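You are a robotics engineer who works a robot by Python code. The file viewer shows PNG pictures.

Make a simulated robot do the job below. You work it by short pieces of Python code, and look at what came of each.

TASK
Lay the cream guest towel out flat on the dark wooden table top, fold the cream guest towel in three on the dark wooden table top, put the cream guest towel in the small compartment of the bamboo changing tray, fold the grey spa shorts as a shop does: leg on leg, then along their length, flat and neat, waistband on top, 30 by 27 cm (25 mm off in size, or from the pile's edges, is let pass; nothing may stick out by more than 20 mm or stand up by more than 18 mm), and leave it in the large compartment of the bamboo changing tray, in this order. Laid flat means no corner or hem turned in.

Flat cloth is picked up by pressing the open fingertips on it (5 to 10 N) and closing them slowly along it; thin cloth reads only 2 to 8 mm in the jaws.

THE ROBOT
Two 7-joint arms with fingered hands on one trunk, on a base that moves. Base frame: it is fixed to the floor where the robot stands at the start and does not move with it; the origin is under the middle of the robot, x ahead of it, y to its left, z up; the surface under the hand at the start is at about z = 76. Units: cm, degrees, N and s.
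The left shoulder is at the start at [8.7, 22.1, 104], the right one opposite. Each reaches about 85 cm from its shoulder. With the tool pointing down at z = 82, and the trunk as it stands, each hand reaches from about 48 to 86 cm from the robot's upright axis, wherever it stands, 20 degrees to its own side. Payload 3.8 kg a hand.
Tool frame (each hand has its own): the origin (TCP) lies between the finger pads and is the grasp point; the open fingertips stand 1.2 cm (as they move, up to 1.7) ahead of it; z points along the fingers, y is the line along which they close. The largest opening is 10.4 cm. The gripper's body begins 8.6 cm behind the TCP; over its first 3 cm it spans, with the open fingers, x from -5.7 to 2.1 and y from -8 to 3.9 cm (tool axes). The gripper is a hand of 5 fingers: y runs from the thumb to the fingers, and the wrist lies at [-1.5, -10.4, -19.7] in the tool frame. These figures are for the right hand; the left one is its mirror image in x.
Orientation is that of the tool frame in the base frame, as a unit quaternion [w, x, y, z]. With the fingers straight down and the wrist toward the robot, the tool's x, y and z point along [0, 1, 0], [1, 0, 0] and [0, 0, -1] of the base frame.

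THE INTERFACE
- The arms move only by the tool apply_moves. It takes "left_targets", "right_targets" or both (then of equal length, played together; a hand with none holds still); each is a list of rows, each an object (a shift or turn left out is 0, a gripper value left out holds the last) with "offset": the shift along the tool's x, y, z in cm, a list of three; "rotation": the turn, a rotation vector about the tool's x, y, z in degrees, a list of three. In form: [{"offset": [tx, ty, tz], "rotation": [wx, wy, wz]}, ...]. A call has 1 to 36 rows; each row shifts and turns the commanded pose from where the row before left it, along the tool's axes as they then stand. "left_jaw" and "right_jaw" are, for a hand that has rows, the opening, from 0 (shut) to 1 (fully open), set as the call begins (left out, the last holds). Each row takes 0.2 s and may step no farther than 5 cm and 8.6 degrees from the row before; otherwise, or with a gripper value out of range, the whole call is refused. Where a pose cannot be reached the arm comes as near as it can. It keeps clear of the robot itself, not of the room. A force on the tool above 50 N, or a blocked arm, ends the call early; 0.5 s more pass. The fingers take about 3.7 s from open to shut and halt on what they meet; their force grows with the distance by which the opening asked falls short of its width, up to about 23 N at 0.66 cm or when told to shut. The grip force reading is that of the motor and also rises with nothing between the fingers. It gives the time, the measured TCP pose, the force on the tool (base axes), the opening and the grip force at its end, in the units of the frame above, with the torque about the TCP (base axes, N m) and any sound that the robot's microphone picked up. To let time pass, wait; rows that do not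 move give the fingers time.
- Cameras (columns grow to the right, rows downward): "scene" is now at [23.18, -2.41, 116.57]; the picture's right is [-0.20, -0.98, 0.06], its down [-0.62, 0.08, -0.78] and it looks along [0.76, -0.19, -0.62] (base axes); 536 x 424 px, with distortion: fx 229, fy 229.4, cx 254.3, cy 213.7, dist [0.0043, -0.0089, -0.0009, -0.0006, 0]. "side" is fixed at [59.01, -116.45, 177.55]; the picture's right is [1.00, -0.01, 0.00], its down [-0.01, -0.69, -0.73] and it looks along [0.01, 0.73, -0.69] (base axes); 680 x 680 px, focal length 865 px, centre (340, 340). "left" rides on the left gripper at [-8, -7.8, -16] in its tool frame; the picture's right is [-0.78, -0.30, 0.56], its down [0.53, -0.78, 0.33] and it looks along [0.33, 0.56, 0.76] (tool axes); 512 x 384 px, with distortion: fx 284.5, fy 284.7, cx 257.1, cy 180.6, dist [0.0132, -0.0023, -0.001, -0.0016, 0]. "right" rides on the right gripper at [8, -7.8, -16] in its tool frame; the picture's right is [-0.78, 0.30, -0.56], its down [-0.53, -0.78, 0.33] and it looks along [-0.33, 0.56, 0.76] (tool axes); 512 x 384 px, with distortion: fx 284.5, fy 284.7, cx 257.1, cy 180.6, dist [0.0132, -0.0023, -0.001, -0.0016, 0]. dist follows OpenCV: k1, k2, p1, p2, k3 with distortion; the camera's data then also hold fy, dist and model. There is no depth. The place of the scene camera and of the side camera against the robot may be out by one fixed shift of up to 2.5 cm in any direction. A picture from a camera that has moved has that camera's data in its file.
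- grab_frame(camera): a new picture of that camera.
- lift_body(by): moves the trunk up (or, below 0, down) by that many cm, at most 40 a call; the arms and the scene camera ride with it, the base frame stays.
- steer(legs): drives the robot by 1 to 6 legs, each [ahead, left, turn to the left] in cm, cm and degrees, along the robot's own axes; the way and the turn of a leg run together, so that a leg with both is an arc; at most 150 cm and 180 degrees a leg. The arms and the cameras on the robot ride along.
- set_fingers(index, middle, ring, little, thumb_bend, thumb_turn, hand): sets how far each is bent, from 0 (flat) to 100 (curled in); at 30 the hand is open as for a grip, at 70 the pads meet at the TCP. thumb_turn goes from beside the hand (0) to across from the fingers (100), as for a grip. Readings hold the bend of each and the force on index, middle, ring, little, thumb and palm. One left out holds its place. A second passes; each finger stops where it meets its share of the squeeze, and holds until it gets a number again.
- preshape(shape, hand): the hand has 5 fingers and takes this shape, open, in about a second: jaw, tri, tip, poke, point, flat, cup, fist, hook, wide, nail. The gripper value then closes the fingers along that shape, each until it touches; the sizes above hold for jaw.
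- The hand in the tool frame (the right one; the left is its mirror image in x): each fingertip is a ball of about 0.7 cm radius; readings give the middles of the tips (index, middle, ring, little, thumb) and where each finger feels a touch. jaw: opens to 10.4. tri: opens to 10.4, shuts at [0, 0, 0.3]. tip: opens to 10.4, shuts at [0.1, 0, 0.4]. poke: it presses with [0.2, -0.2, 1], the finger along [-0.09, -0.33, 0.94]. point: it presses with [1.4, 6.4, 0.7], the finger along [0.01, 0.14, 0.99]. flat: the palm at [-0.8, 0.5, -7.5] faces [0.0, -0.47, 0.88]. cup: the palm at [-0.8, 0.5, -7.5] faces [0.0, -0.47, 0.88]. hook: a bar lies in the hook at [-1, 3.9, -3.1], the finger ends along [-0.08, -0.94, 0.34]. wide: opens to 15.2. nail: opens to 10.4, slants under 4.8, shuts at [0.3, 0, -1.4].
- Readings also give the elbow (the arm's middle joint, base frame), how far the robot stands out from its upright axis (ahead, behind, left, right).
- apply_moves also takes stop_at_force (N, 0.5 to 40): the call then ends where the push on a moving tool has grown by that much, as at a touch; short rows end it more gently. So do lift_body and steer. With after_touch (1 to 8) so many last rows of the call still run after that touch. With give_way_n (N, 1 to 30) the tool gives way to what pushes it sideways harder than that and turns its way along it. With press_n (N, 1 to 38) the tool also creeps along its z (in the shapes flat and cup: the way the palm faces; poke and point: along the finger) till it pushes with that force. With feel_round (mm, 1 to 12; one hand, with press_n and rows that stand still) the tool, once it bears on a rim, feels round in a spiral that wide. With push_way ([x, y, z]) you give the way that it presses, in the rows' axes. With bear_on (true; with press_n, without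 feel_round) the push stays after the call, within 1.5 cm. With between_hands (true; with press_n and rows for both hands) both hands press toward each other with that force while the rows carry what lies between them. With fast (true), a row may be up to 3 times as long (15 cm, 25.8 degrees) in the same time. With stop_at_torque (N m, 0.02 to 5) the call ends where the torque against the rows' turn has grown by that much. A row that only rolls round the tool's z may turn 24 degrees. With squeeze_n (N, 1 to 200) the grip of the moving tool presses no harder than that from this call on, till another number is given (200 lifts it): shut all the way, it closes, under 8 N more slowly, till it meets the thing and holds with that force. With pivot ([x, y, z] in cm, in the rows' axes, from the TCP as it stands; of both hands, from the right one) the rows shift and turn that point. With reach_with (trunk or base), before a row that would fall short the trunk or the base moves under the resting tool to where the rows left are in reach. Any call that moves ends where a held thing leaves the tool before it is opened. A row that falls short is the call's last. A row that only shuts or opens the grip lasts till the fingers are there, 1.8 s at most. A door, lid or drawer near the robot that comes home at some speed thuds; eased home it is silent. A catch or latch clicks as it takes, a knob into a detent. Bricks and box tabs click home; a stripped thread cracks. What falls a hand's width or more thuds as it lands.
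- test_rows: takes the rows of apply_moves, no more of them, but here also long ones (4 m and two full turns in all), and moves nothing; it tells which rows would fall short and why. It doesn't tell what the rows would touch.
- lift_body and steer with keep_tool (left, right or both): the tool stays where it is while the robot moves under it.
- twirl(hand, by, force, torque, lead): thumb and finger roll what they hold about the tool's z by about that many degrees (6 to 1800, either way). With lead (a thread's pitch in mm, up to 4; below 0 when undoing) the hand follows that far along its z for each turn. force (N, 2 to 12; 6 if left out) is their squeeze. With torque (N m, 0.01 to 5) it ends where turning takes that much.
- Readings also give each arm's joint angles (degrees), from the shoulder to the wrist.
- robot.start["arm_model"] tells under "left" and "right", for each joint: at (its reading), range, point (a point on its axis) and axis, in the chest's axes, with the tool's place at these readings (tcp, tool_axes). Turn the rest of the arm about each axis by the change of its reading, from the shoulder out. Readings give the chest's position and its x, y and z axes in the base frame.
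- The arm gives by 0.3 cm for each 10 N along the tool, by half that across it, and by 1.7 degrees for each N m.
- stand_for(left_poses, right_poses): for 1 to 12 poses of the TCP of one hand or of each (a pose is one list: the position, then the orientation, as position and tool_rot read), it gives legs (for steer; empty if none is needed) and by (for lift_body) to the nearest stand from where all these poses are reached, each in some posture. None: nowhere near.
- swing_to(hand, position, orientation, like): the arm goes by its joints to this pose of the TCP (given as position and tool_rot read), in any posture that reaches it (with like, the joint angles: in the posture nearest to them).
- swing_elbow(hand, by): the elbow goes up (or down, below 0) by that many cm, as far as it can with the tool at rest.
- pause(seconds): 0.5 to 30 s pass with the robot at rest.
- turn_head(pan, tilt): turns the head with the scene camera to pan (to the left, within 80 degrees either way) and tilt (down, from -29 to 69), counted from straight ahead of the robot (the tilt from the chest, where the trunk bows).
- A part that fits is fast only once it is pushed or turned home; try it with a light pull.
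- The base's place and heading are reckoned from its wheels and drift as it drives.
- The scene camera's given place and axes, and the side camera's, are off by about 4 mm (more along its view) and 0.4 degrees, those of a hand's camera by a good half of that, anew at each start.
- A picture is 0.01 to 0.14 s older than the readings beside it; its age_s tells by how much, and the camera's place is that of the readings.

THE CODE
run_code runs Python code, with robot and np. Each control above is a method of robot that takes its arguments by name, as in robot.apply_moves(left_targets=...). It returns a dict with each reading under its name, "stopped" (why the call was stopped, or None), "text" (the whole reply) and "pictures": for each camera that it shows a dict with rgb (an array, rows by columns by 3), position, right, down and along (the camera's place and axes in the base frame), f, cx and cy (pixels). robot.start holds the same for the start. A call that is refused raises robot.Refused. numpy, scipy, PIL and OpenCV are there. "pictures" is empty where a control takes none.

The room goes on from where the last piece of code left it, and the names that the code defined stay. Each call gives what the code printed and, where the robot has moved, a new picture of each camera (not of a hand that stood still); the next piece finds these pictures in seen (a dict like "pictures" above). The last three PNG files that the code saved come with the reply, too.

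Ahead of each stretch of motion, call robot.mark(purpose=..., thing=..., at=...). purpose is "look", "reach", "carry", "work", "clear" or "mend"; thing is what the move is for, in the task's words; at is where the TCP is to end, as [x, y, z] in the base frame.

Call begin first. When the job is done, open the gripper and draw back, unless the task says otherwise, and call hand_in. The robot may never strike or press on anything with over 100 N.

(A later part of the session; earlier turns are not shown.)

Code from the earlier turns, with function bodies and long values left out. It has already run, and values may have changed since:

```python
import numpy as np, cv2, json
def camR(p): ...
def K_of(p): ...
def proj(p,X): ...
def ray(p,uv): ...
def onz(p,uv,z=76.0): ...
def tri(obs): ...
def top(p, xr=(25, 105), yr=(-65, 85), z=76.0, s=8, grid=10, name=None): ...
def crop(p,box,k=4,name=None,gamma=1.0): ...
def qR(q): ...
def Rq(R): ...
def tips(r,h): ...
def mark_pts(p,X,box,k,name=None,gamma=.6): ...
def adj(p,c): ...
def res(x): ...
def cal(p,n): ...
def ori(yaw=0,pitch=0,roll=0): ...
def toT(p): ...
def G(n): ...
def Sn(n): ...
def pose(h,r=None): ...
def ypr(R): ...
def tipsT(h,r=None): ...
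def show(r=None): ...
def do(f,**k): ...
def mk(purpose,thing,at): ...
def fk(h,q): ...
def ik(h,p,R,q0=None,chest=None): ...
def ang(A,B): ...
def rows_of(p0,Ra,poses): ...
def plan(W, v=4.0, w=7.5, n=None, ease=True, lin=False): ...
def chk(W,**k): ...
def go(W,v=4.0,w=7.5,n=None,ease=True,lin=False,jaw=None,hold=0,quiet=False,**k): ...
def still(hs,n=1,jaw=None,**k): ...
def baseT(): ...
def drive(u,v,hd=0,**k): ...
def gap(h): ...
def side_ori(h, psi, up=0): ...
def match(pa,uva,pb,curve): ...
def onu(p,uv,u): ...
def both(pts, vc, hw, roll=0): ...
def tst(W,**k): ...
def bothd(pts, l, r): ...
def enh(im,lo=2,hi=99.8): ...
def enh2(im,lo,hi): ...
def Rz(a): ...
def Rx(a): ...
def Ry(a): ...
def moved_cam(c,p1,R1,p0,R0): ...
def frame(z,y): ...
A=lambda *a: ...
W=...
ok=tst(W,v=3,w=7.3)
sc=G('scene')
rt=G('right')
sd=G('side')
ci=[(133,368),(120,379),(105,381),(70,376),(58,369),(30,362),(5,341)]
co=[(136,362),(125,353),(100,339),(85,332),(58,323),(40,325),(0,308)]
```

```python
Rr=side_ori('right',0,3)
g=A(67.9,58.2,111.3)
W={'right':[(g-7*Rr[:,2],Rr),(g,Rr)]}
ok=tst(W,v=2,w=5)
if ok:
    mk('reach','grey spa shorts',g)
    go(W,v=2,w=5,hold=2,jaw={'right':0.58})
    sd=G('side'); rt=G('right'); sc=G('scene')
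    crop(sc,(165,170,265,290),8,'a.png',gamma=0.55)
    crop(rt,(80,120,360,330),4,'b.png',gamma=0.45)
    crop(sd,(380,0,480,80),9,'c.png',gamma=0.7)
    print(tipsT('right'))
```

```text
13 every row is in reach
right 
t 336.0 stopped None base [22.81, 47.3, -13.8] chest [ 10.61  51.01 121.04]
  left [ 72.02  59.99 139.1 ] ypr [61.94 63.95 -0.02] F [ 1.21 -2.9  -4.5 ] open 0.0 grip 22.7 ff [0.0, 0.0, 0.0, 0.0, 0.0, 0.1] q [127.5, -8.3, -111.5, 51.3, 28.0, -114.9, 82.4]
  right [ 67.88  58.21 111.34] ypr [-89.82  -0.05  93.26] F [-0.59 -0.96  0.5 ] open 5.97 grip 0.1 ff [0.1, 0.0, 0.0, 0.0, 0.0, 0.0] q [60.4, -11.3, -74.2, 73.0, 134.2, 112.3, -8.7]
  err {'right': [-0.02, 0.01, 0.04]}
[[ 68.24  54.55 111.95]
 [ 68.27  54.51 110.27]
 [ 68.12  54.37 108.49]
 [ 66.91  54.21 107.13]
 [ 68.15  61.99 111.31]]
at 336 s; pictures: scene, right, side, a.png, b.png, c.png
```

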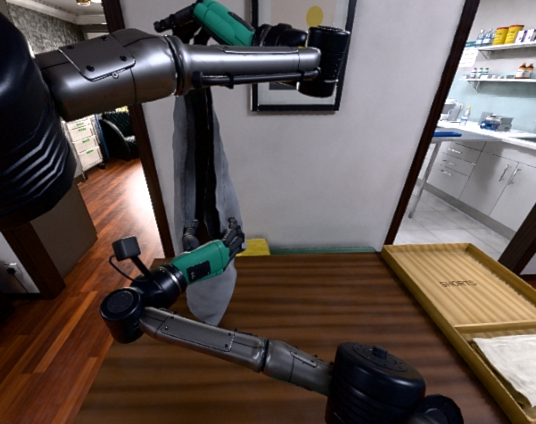

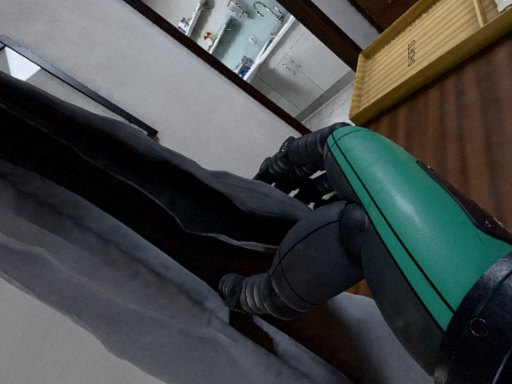

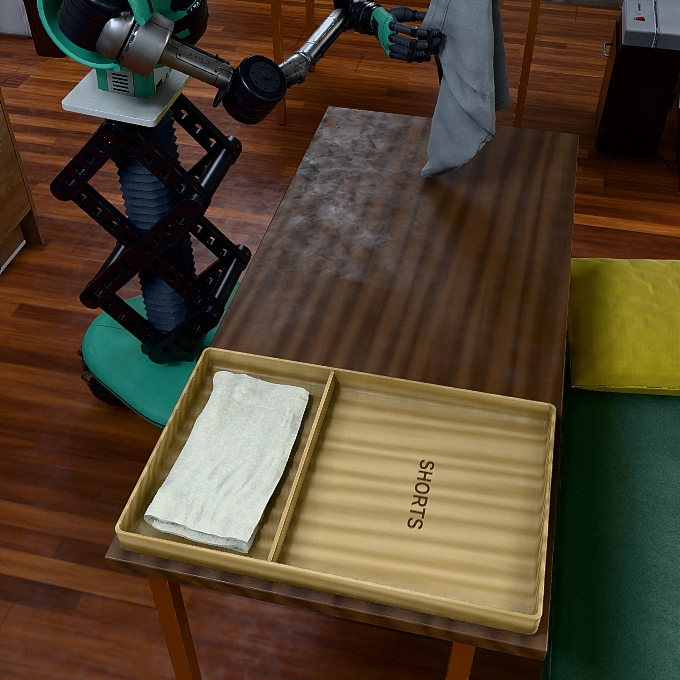

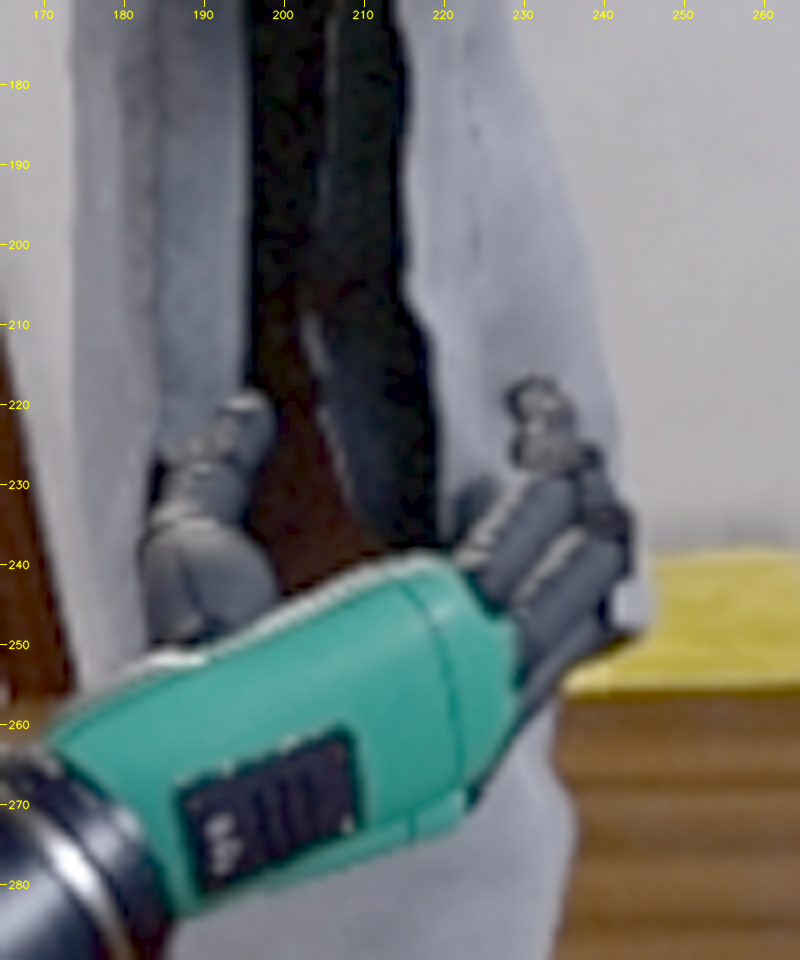

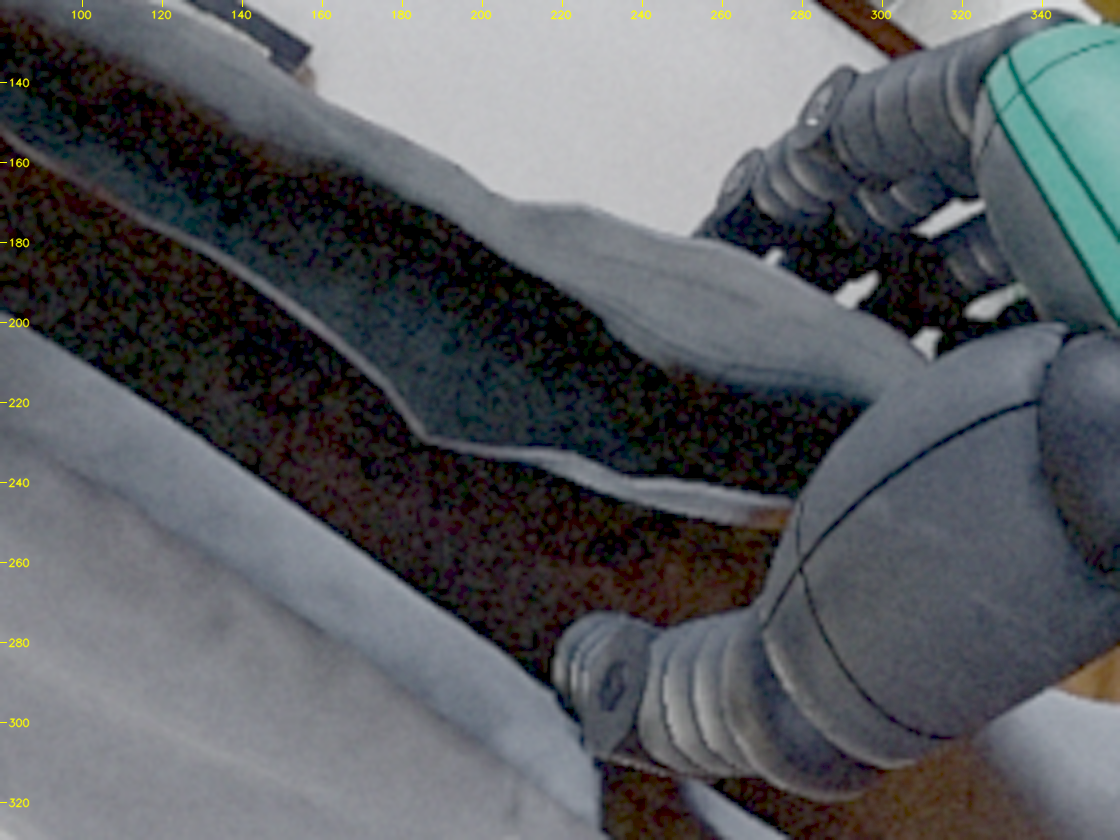

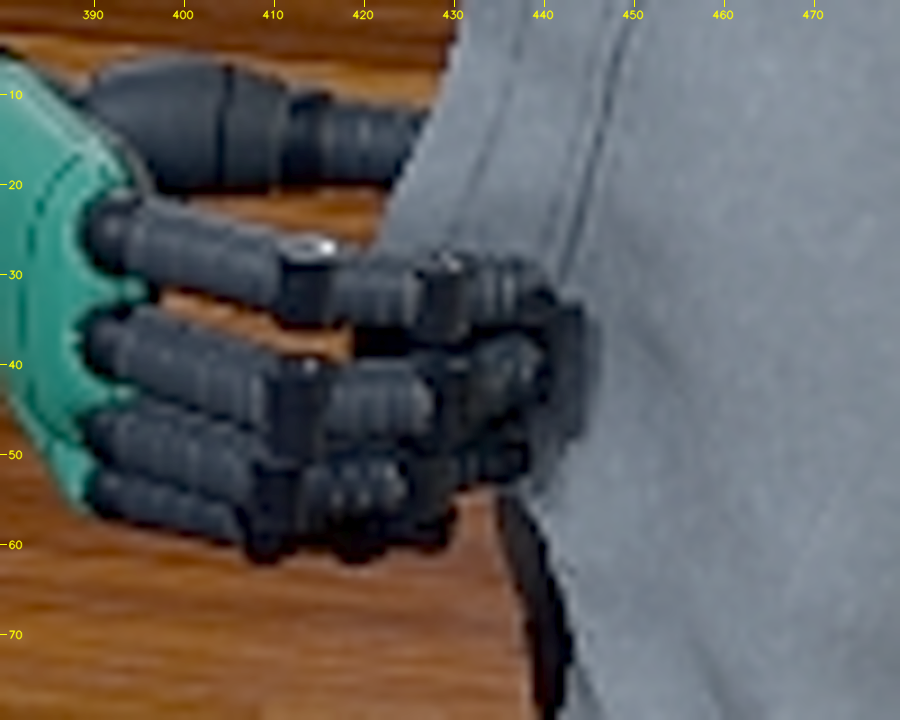

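```python
still(['right'],n=10,jaw={'right':0.0})
show(); print(gap('right'),gap('left'))
rt=G('right'); crop(rt,(80,120,360,330),4,'b.png',gamma=0.45)
```

```text
t 342.2 stopped None base [22.81, 47.3, -13.7] chest [ 10.61  51.01 121.04]
  left [ 72.02  59.99 139.1 ] ypr [61.94 63.95 -0.02] F [ 1.02 -2.94 -4.7 ] open 0.0 grip 23.6 ff [0.0, 0.1, 0.0, 0.0, 0.1, 0.1] q [127.5, -8.3, -111.5, 51.3, 28.0, -114.9, 82.4]
  right [ 67.88  58.21 111.34] ypr [-89.74   0.04  93.18] F [-0.64 -1.18  0.8 ] open 0.0 grip 23.4 ff [0.0, 0.0, 0.1, 0.0, 0.0, 0.1] q [60.3, -11.2, -74.2, 73.1, 134.2, 112.3, -8.8]
[1.37 1.22 0.97] [1.1  1.08 0.95]
at 342 s; pictures: scene, right, side, b.png
```

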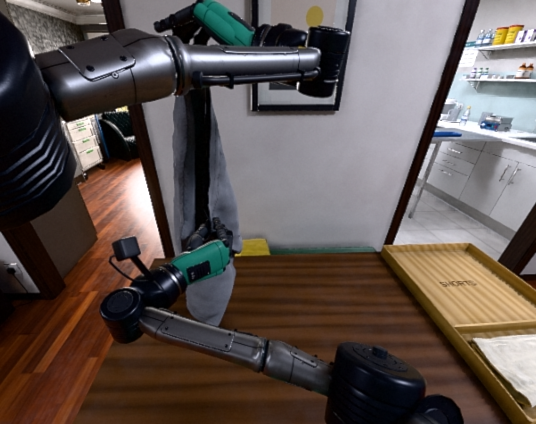

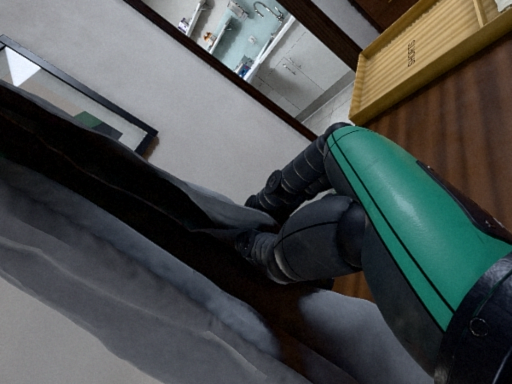

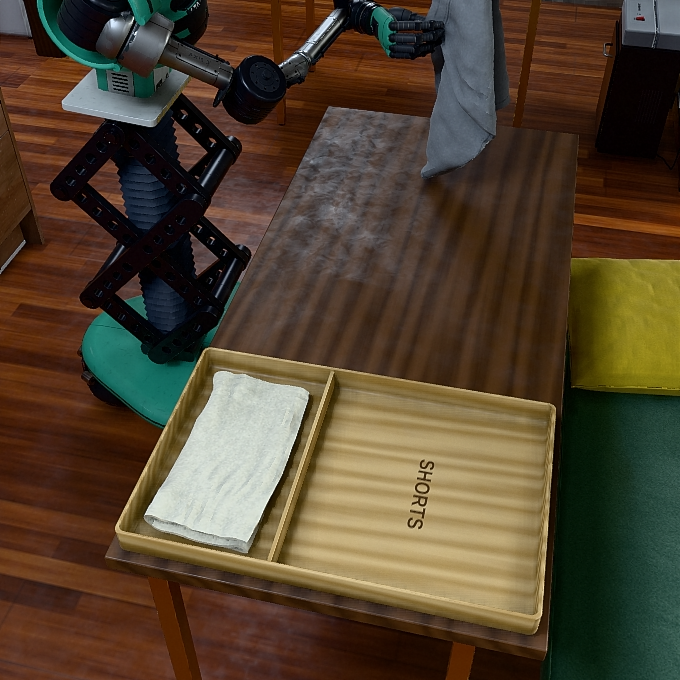

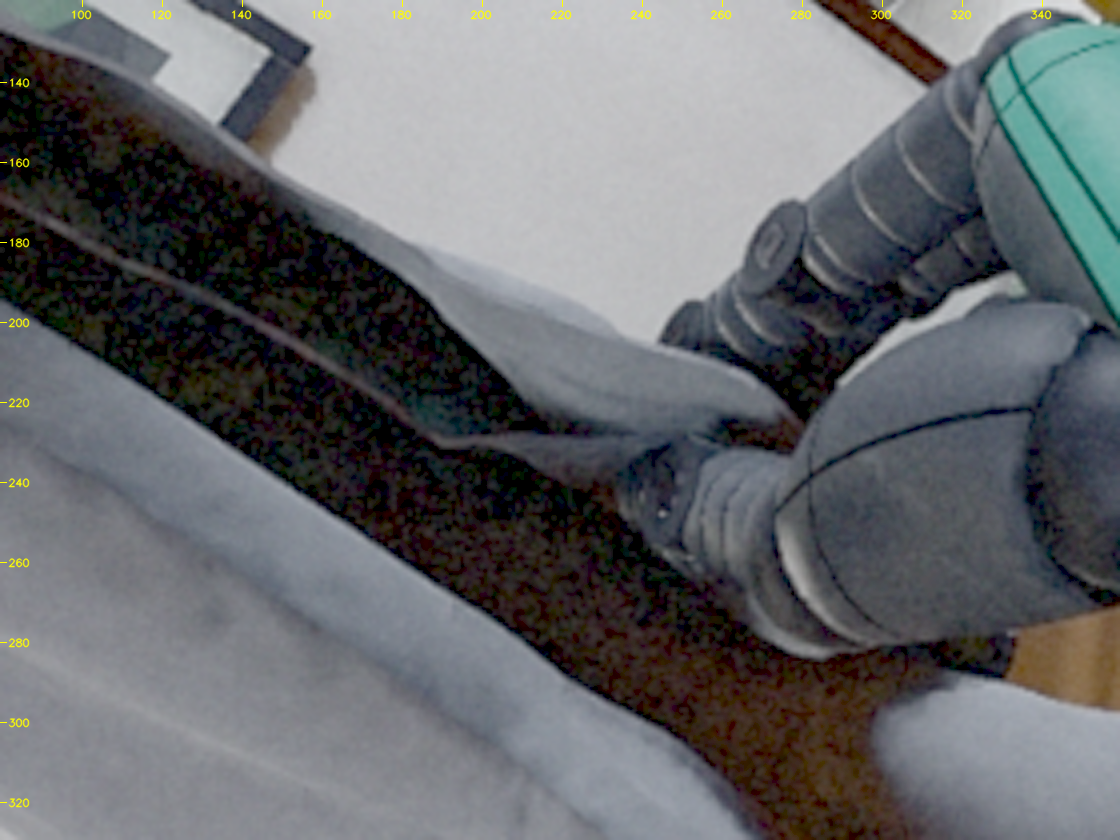

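```python
W={'left':[(A(72,63,137),ori(28,52,0)),(A(73,65,136),ori(5,46,0)),(A(74,64.8,135),ori(0,45,-5))],
   'right':[(A(67,50,115),side_ori('right',42,-5)),(A(70,41,124),ori(-10,25,55)),(A(74,37.3,135),ori(0,45,8))]}
for i in range(3): print(np.linalg.norm(W['left'][i][0]-W['right'][i][0]))
ok=tst(W,v=3,w=7)
if ok:
    mk('work','grey spa shorts',[74,37.3,135])
    go(W,v=3,w=7,hold=4)
    print(gap('left'),gap('right'))
    sc=G('scene'); crop(sc,(120,20,400,360),3,'a.png',gamma=0.65)
    sd=G('side'); crop(sd,(350,0,570,260),4,'b.png',gamma=0.7)
```

```text
26.038433132583073
27.0
27.5
22 right hand would fall short: row 9, 10, 11, 12, 13, 14, 15 (row 9: joint 5 at its end (1 is at the shoulder); short by 1.5 cm and 6.0 degrees; another posture of the arm reaches the last pose; with reach_with the robot looks for a place from which the rows are in reach)
left
at 342 s; pictures: scene, side
```

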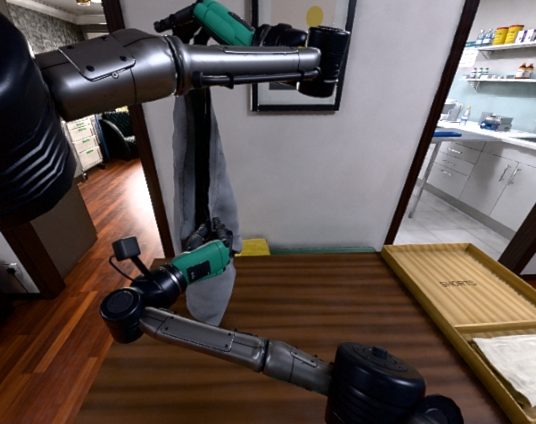

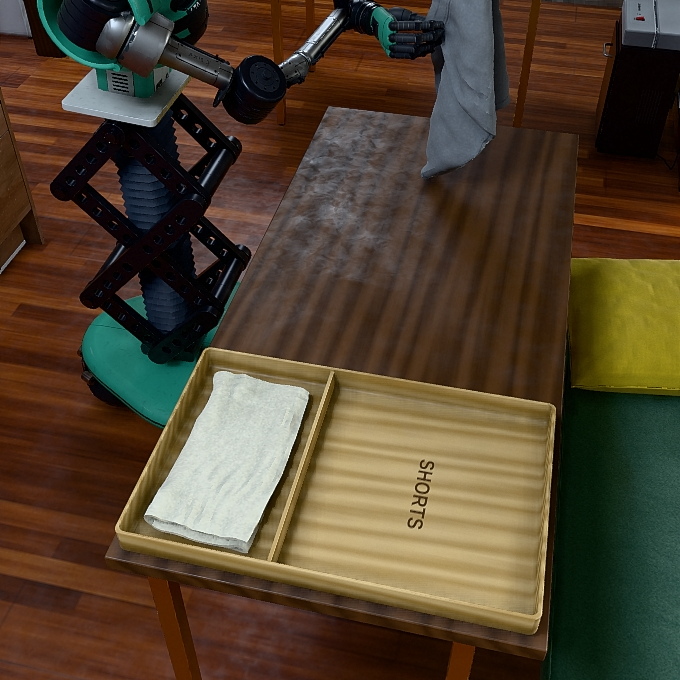

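```python
Lw=[(A(72,62,138),ori(40,56,0)),(A(72,63.5,137),ori(20,50,0)),(A(73,65,136),ori(5,46,0)),(A(74,64.8,135),ori(0,45,-5))]
for up1,up2 in ((12,8),(22,18)):
    W={'left':Lw,'right':[(A(67,53,112.5),side_ori('right',35,up1)),(A(68,47,116.5),side_ori('right',78,up2)),(A(71,40.5,125),ori(0,15,65)),(A(74,37.3,135),ori(0,45,8))]}
    print([round(np.linalg.norm(W['left'][i][0]-W['right'][i][0]),1) for i in range(4)])
    ok=tst(W,v=3,w=7.5)
    if ok: break
```

```text
[np.float64(27.5), np.float64(26.6), np.float64(26.9), np.float64(27.5)]
26 every row is in reach
left
at 342 s; pictures: scene, side
```

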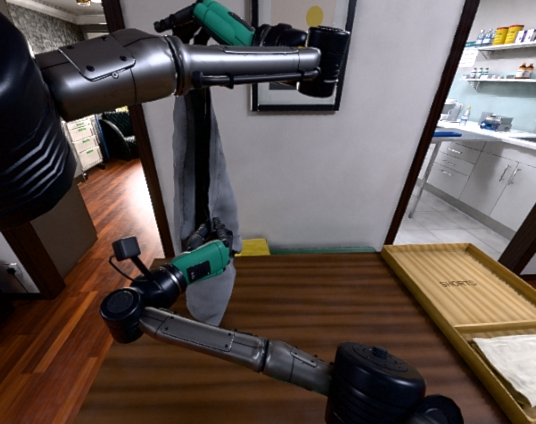

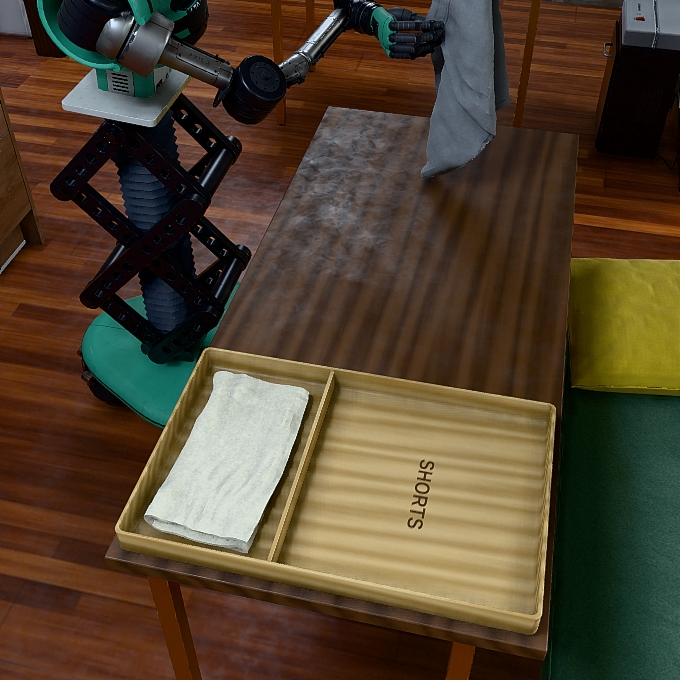

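```python
mk('work','grey spa shorts',[74,37.3,135])
go(W,v=3,w=7.5,hold=4)
print(gap('left'),gap('right'))
sc=G('scene'); crop(sc,(120,20,400,360),3,'a.png',gamma=0.65)
sd=G('side'); crop(sd,(350,0,570,260),4,'b.png',gamma=0.7)
```

```text
t 348.3 stopped None base [22.81, 47.3, -13.7] chest [ 10.64  51.   120.95]
  left [ 74.    64.85 135.05] ypr [ 0.01 45.27 -4.61] F [ 0.77 -3.62 -1.1 ] open 0.0 grip 22.6 ff [0.2, 0.0, 0.0, 0.0, 0.0, 0.1] q [123.4, 47.8, -90.1, 101.9, 43.9, -58.4, 68.8]
  right [ 74.01  37.31 135.03] ypr [-0.26 45.    7.93] F [ 0.09 -0.39 -1.  ] open 0.0 grip 22.9 ff [0.0, 0.0, 0.1, 0.1, 0.0, 0.0] q [146.9, 44.5, -119.6, 101.8, 51.0, -43.9, 82.4]
  err {'left': [-0.0, 0.05, 0.05], 'right': [0.01, 0.01, 0.03]}
[1.02 1.   0.87] [1.24 1.09 0.84]
at 349 s; pictures: scene, right, left, side, a.png, b.png
```

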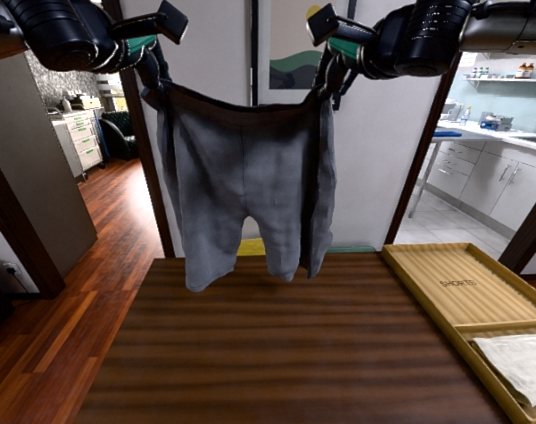

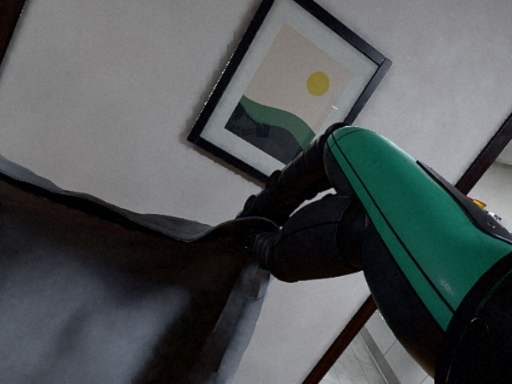

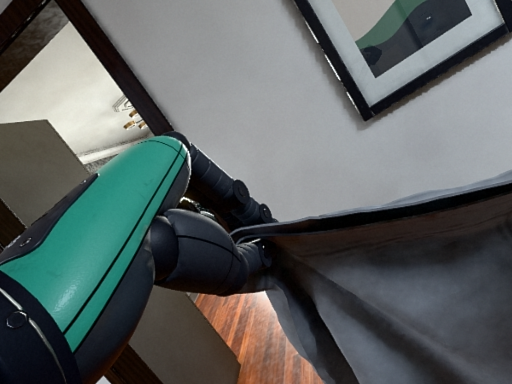

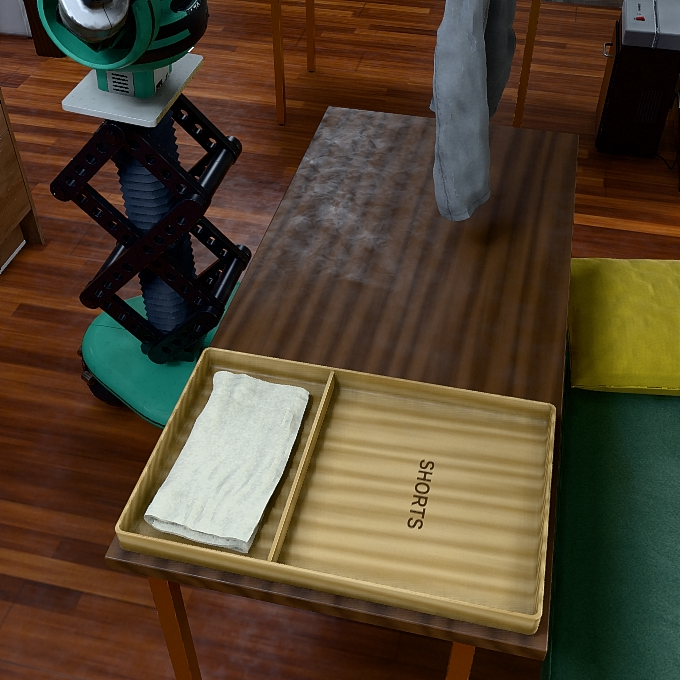

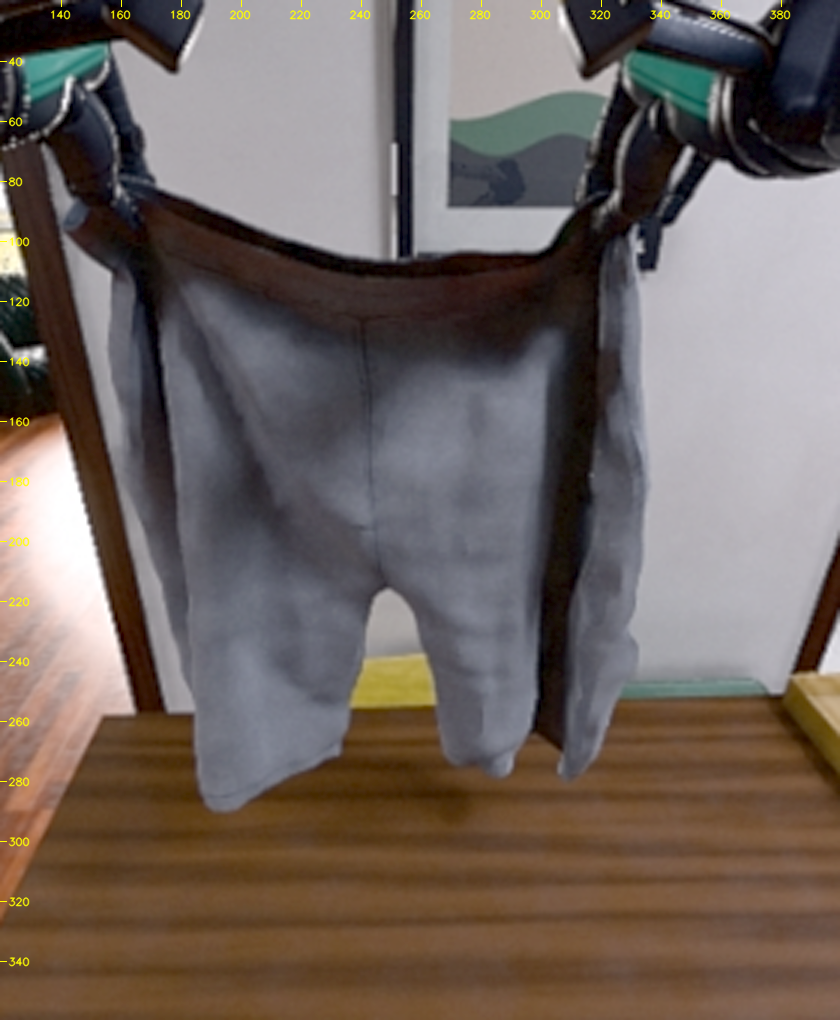

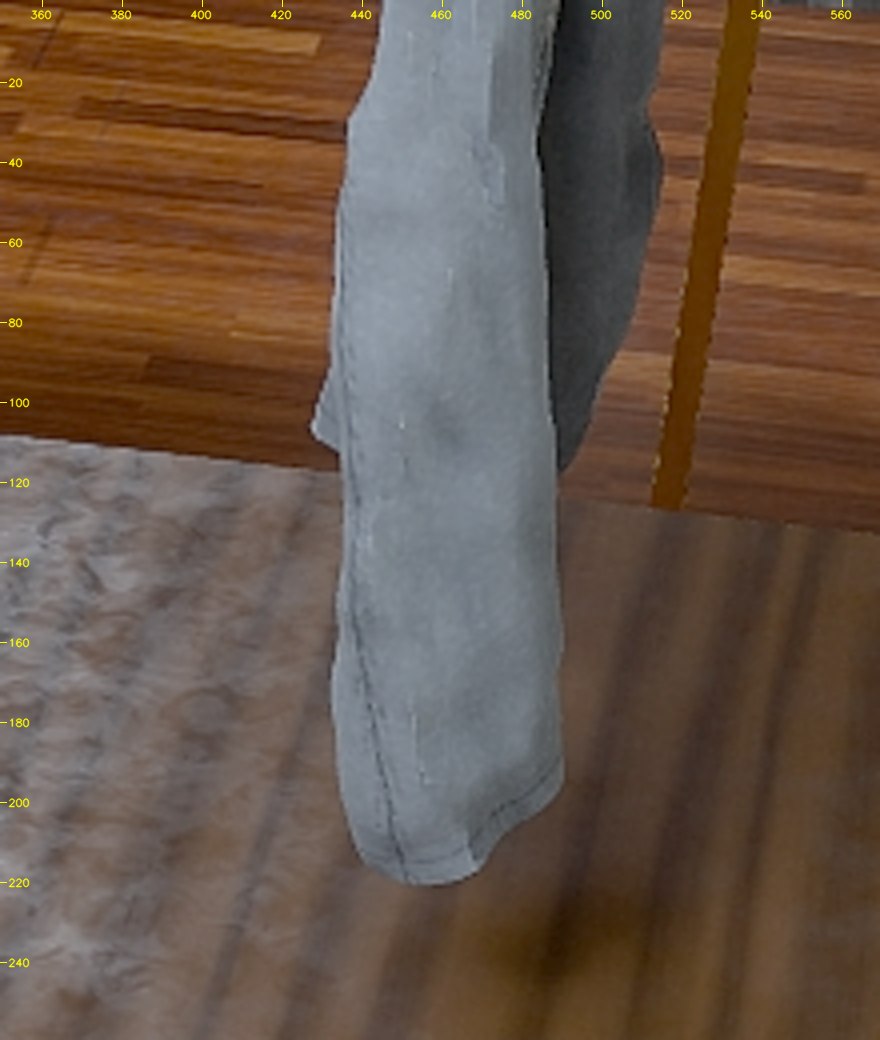

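```python
print('right hem',tri([(sc,(310,279)),(sd,(452,220))]),'left hem',tri([(sc,(195,290)),(sd,(429,107))]))
W={'left':[(A(80,62,140),ori(0,45,-5))],'right':[(A(80,33.3,132.5),ori(0,45,-10))]}
print(np.linalg.norm(W['left'][0][0]-W['right'][0][0]))
ok=tst(W,v=1.5,w=4)
if ok:
    mk('work','grey spa shorts',[80,33.3,132.5])
    go(W,v=1.5,w=4,hold=5)
    print(gap('left'),gap('right'))
    sc=G('scene'); crop(sc,(140,50,400,330),3.5,'a.png',gamma=0.65)
    sd=G('side'); crop(sd,(380,0,600,280),3.5,'b.png',gamma=0.7)
```

```text
right hem (array([75.51, 32.69, 86.53]), [array([-1.2, -1.9]), array([-2.8,  2. ])]) left hem (array([66.71, 63.99, 92.15]), [array([0.4, 1. ]), array([ 1., -1.])])
29.66378263135031
8 every row is in reach
left 
t 355.3 stopped None base [22.81, 47.3, -13.7] chest [ 10.59  51.   121.05]
  left [ 80.    61.65 139.89] ypr [-0.24 44.83 -5.08] F [ 1.3  -9.25 -3.4 ] open 0.0 grip 23.0 ff [0.0, 0.0, 0.0, 0.0, 0.0, 0.0] q [124.5, 32.8, -89.5, 78.5, 50.3, -53.3, 60.1]
  right [ 79.94  33.6  132.61] ypr [-0.1  45.12 -9.55] F [0.   5.55 0.5 ] open 0.0 grip 22.8 ff [0.1, 0.0, 0.0, 0.1, 0.1, 0.1] q [141.2, 34.4, -122.7, 89.7, 45.3, -51.7, 79.0]
  err {'left': [-0.0, -0.35, -0.11], 'right': [-0.06, 0.3, 0.11]}
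[1.03 1.   0.87] [1.24 1.09 0.84]
at 356 s; pictures: scene, right, left, side, a.png, b.png
```

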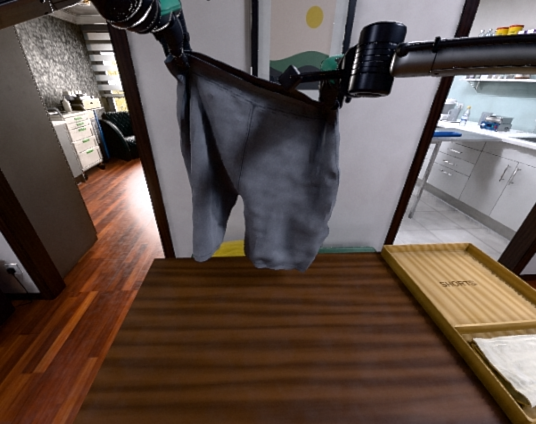

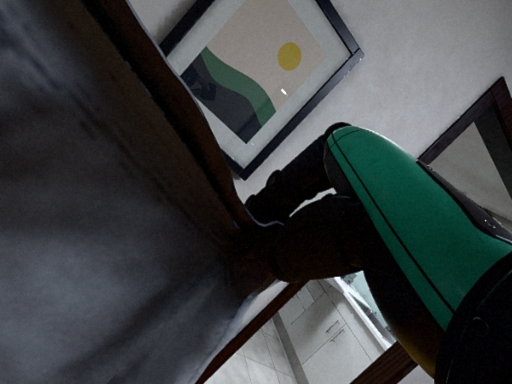

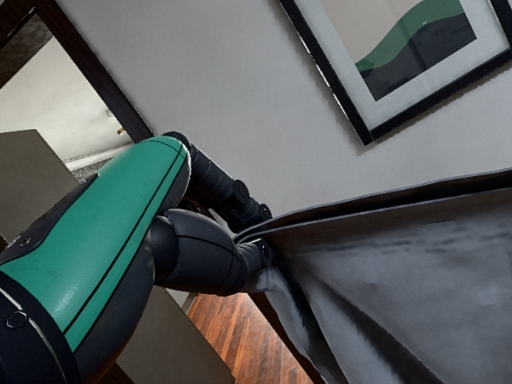

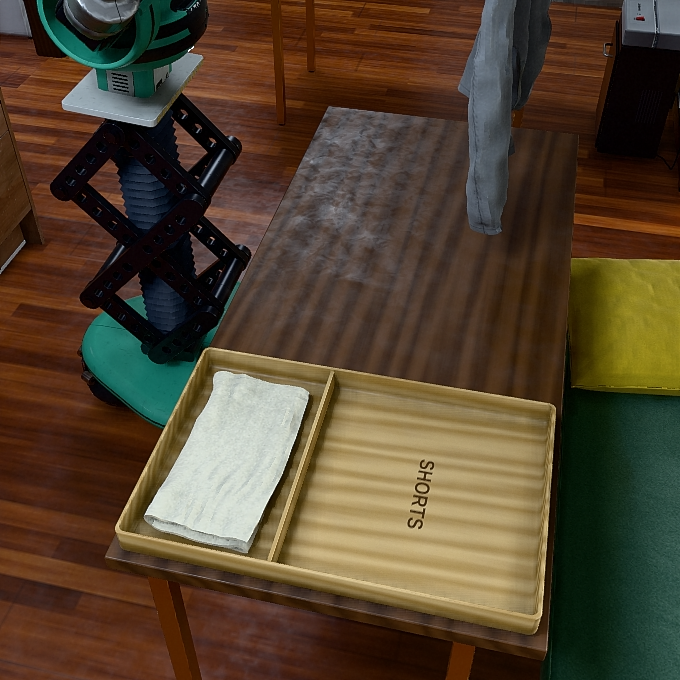

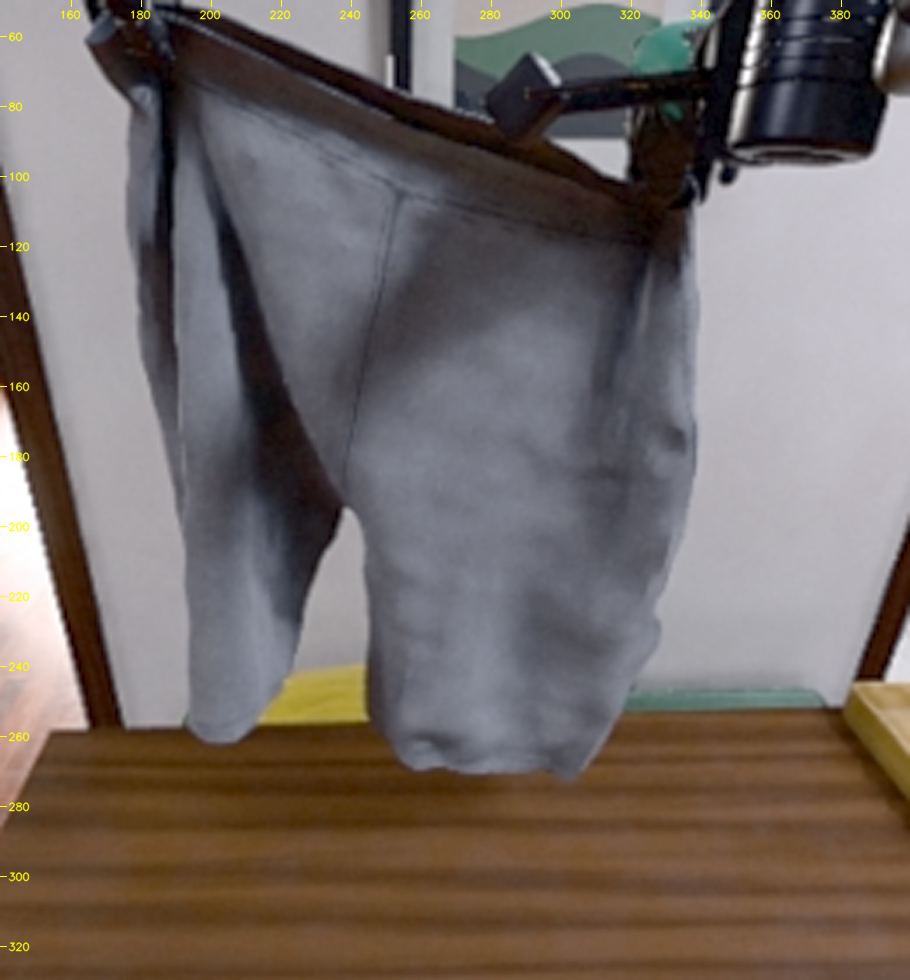

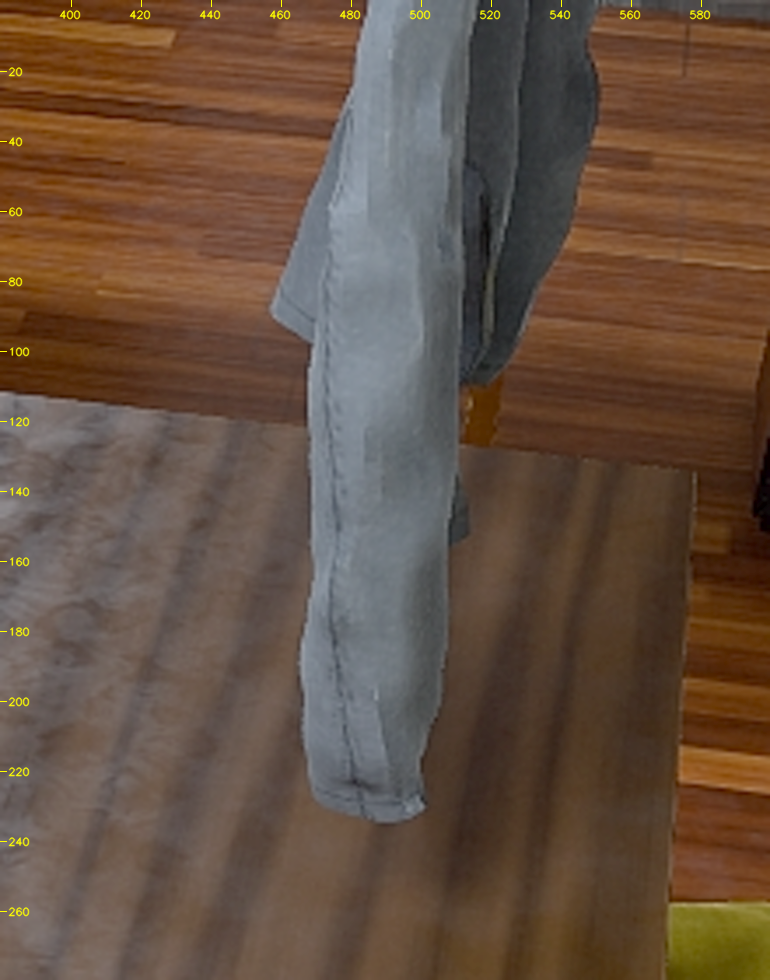

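```python
for uv in [(281,123),(313,70),(518,127),(600,152),(655,160),(160,660),(40,243),(2,270),(85,365),(165,425)]:
    print(uv,np.round(onz(sd,uv,0.0),0))
print('hem',tri([(sc,(302,273)),(sd,(490,234))]),'crotch?',onu(sc,(240,194),81))
im=top(sd,(-20,130),(60,230),z=0.0,s=5,grid=20,name='a.png')
crop(sd,(200,0,680,200),2.5,'b.png',gamma=0.7)
```

```text
(281, 123) [[-10. 206.   0.]]
(313, 70) [[ -9. 255.   0.]]
(518, 127) [[ 85. 226.   0.]]
(600, 152) [[118. 214.   0.]]
(655, 160) [[139. 213.   0.]]
(160, 660) [[ 28. -20.   0.]]
(40, 243) [[-67. 110.   0.]]
(2, 270) [[-72.  93.   0.]]
(85, 365) [[-27.  59.   0.]]
(165, 425) [[ 4. 43.  0.]]
hem (array([82.19, 33.51, 83.45]), [array([-2. , -3.6]), array([-5.6,  4.2])]) crotch? [[ 81.    52.59 111.66]]
at 356 s; pictures: a.png, b.png
```

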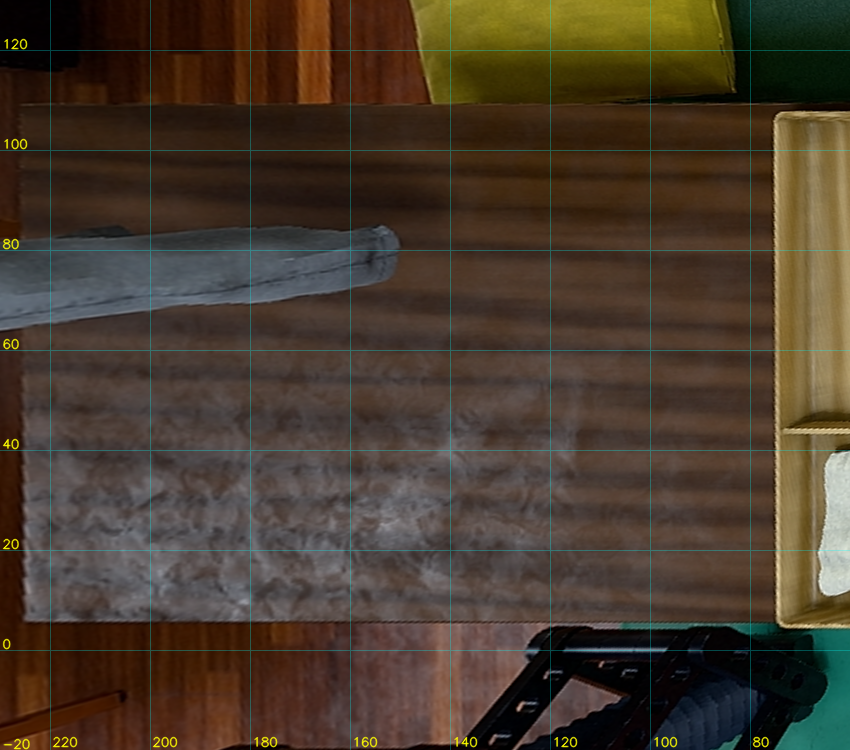

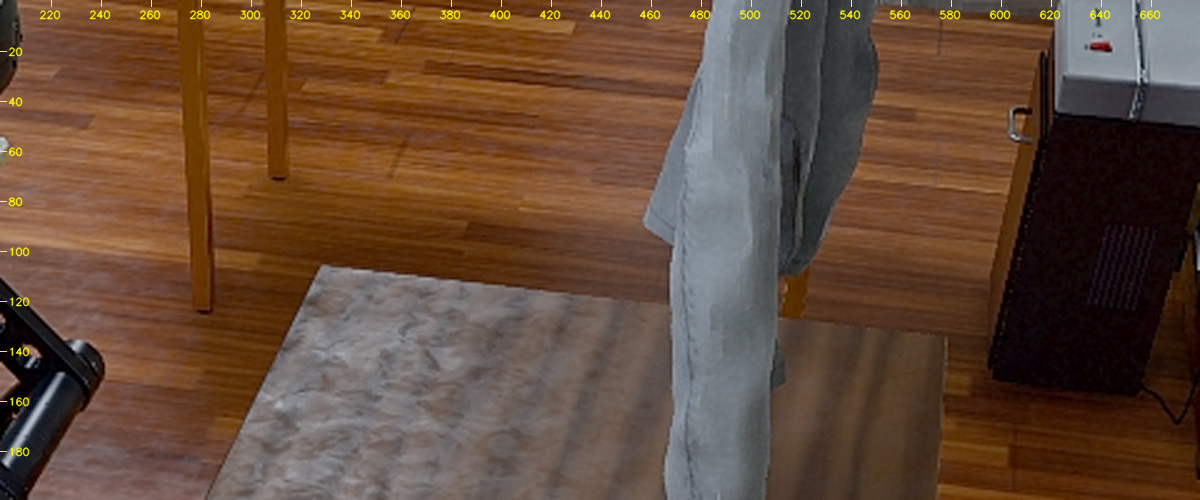

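```python
mk('carry','grey spa shorts',[91,55,129])
drive(13,72,0)
show()
pl,pr=pose('left')[0],pose('right')[0]
vR=55.0; vL=83.0
def LR(u,z,p=45,yaw=0,dz=7.2,du=0.0):
    return (A(u-du,vL,z+dz),ori(yaw,p,-5)),(A(u,vR,z),ori(yaw,p,-10))
pts=[LR(91.5,129,50),LR(88,125,50),LR(83,120.5,48),LR(77,115,45)]
W={'left':[p[0] for p in pts],'right':[p[1] for p in pts]}
ok=tst(W,v=1.8,w=5)
```

```text
t 358.3 stopped None base [29.31, 67.36, -13.0] chest [ 12.5   72.3  121.04]
  left [ 81.86  83.21 139.9 ] ypr [-0.03 44.83 -5.17] F [ 0.93 -9.44 -3.4 ] open 0.0 grip 23.2 ff [0.0, 0.0, 0.0, 0.0, 0.0, 0.0] q [124.5, 32.8, -89.5, 78.5, 50.3, -53.3, 60.1]
  right [ 81.89  55.12 132.65] ypr [ 0.69 45.15 -9.96] F [0.15 5.38 0.3 ] open 0.0 grip 23.2 ff [0.0, 0.0, 0.0, 0.1, 0.1, 0.0] q [141.3, 34.6, -122.7, 89.8, 45.1, -51.4, 78.7]
19 every row is in reach
left
at 358 s; pictures: scene, right, left, side
```

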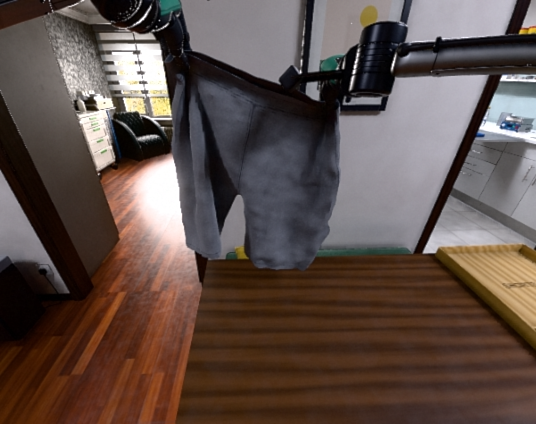

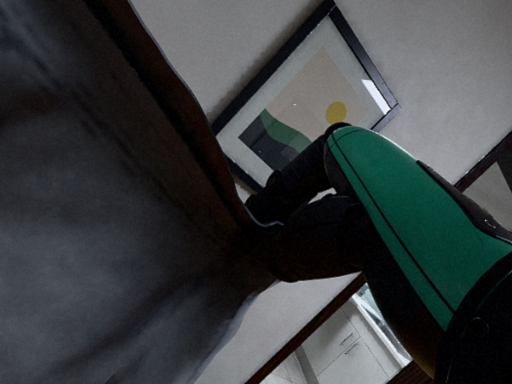

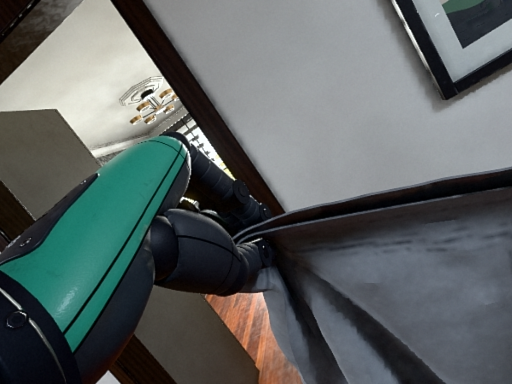

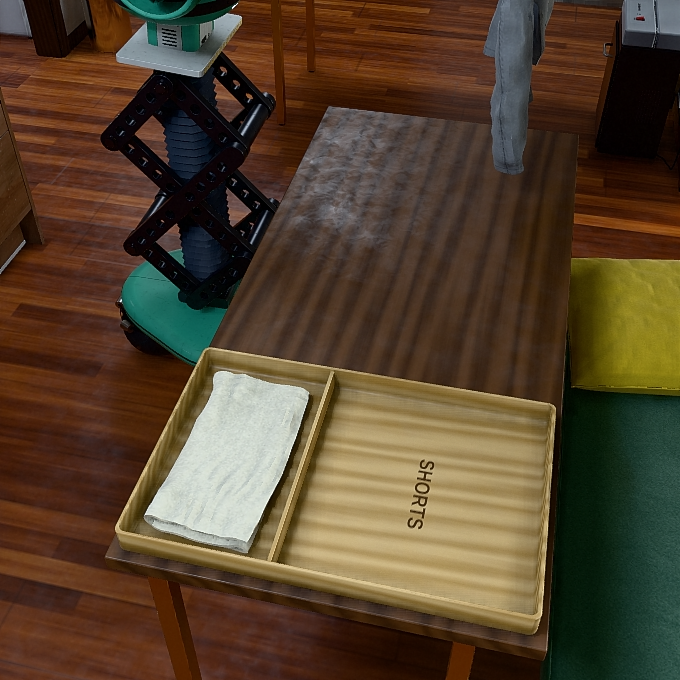

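```python
vR=55.3; vL=82.7
pts=[LR(91.5,129,50),LR(88,125,50),LR(83,120.5,48),LR(77,115,45)]
W={'left':[p[0] for p in pts],'right':[p[1] for p in pts]}
mk('work','grey spa shorts',[77,55.3,115])
go(W,v=1.8,w=5,hold=2)
print(gap('left'),gap('right'))
sc=G('scene'); crop(sc,(120,90,400,330),3.5,'a.png',gamma=0.65)
sd=G('side'); crop(sd,(420,0,600,220),4.5,'b.png',gamma=0.7)
```

```text
t 363.0 stopped None base [29.3, 67.34, -13.1] chest [ 12.46  72.27 121.12]
  left [ 76.99  82.65 122.18] ypr [ 0.27 45.01 -5.28] F [ 0.86 -4.01 -1.7 ] open 0.0 grip 23.3 ff [0.0, 0.0, 0.0, 0.0, 0.1, 0.1] q [108.6, 46.2, -93.1, 108.7, 22.6, -59.3, 85.0]
  right [ 76.99  55.31 114.99] ypr [-0.19 45.43 -9.76] F [ 0.34  0.29 -1.  ] open 0.0 grip 23.2 ff [0.0, 0.0, 0.0, 0.0, 0.1, 0.0] q [125.5, 43.6, -124.5, 111.8, 16.3, -65.9, 100.3]
  err {'left': [-0.01, -0.05, -0.02], 'right': [-0.01, 0.01, -0.01]}
[0.92 1.   0.87] [1.24 1.09 0.84]
at 364 s; pictures: scene, right, left, side, a.png, b.png
```

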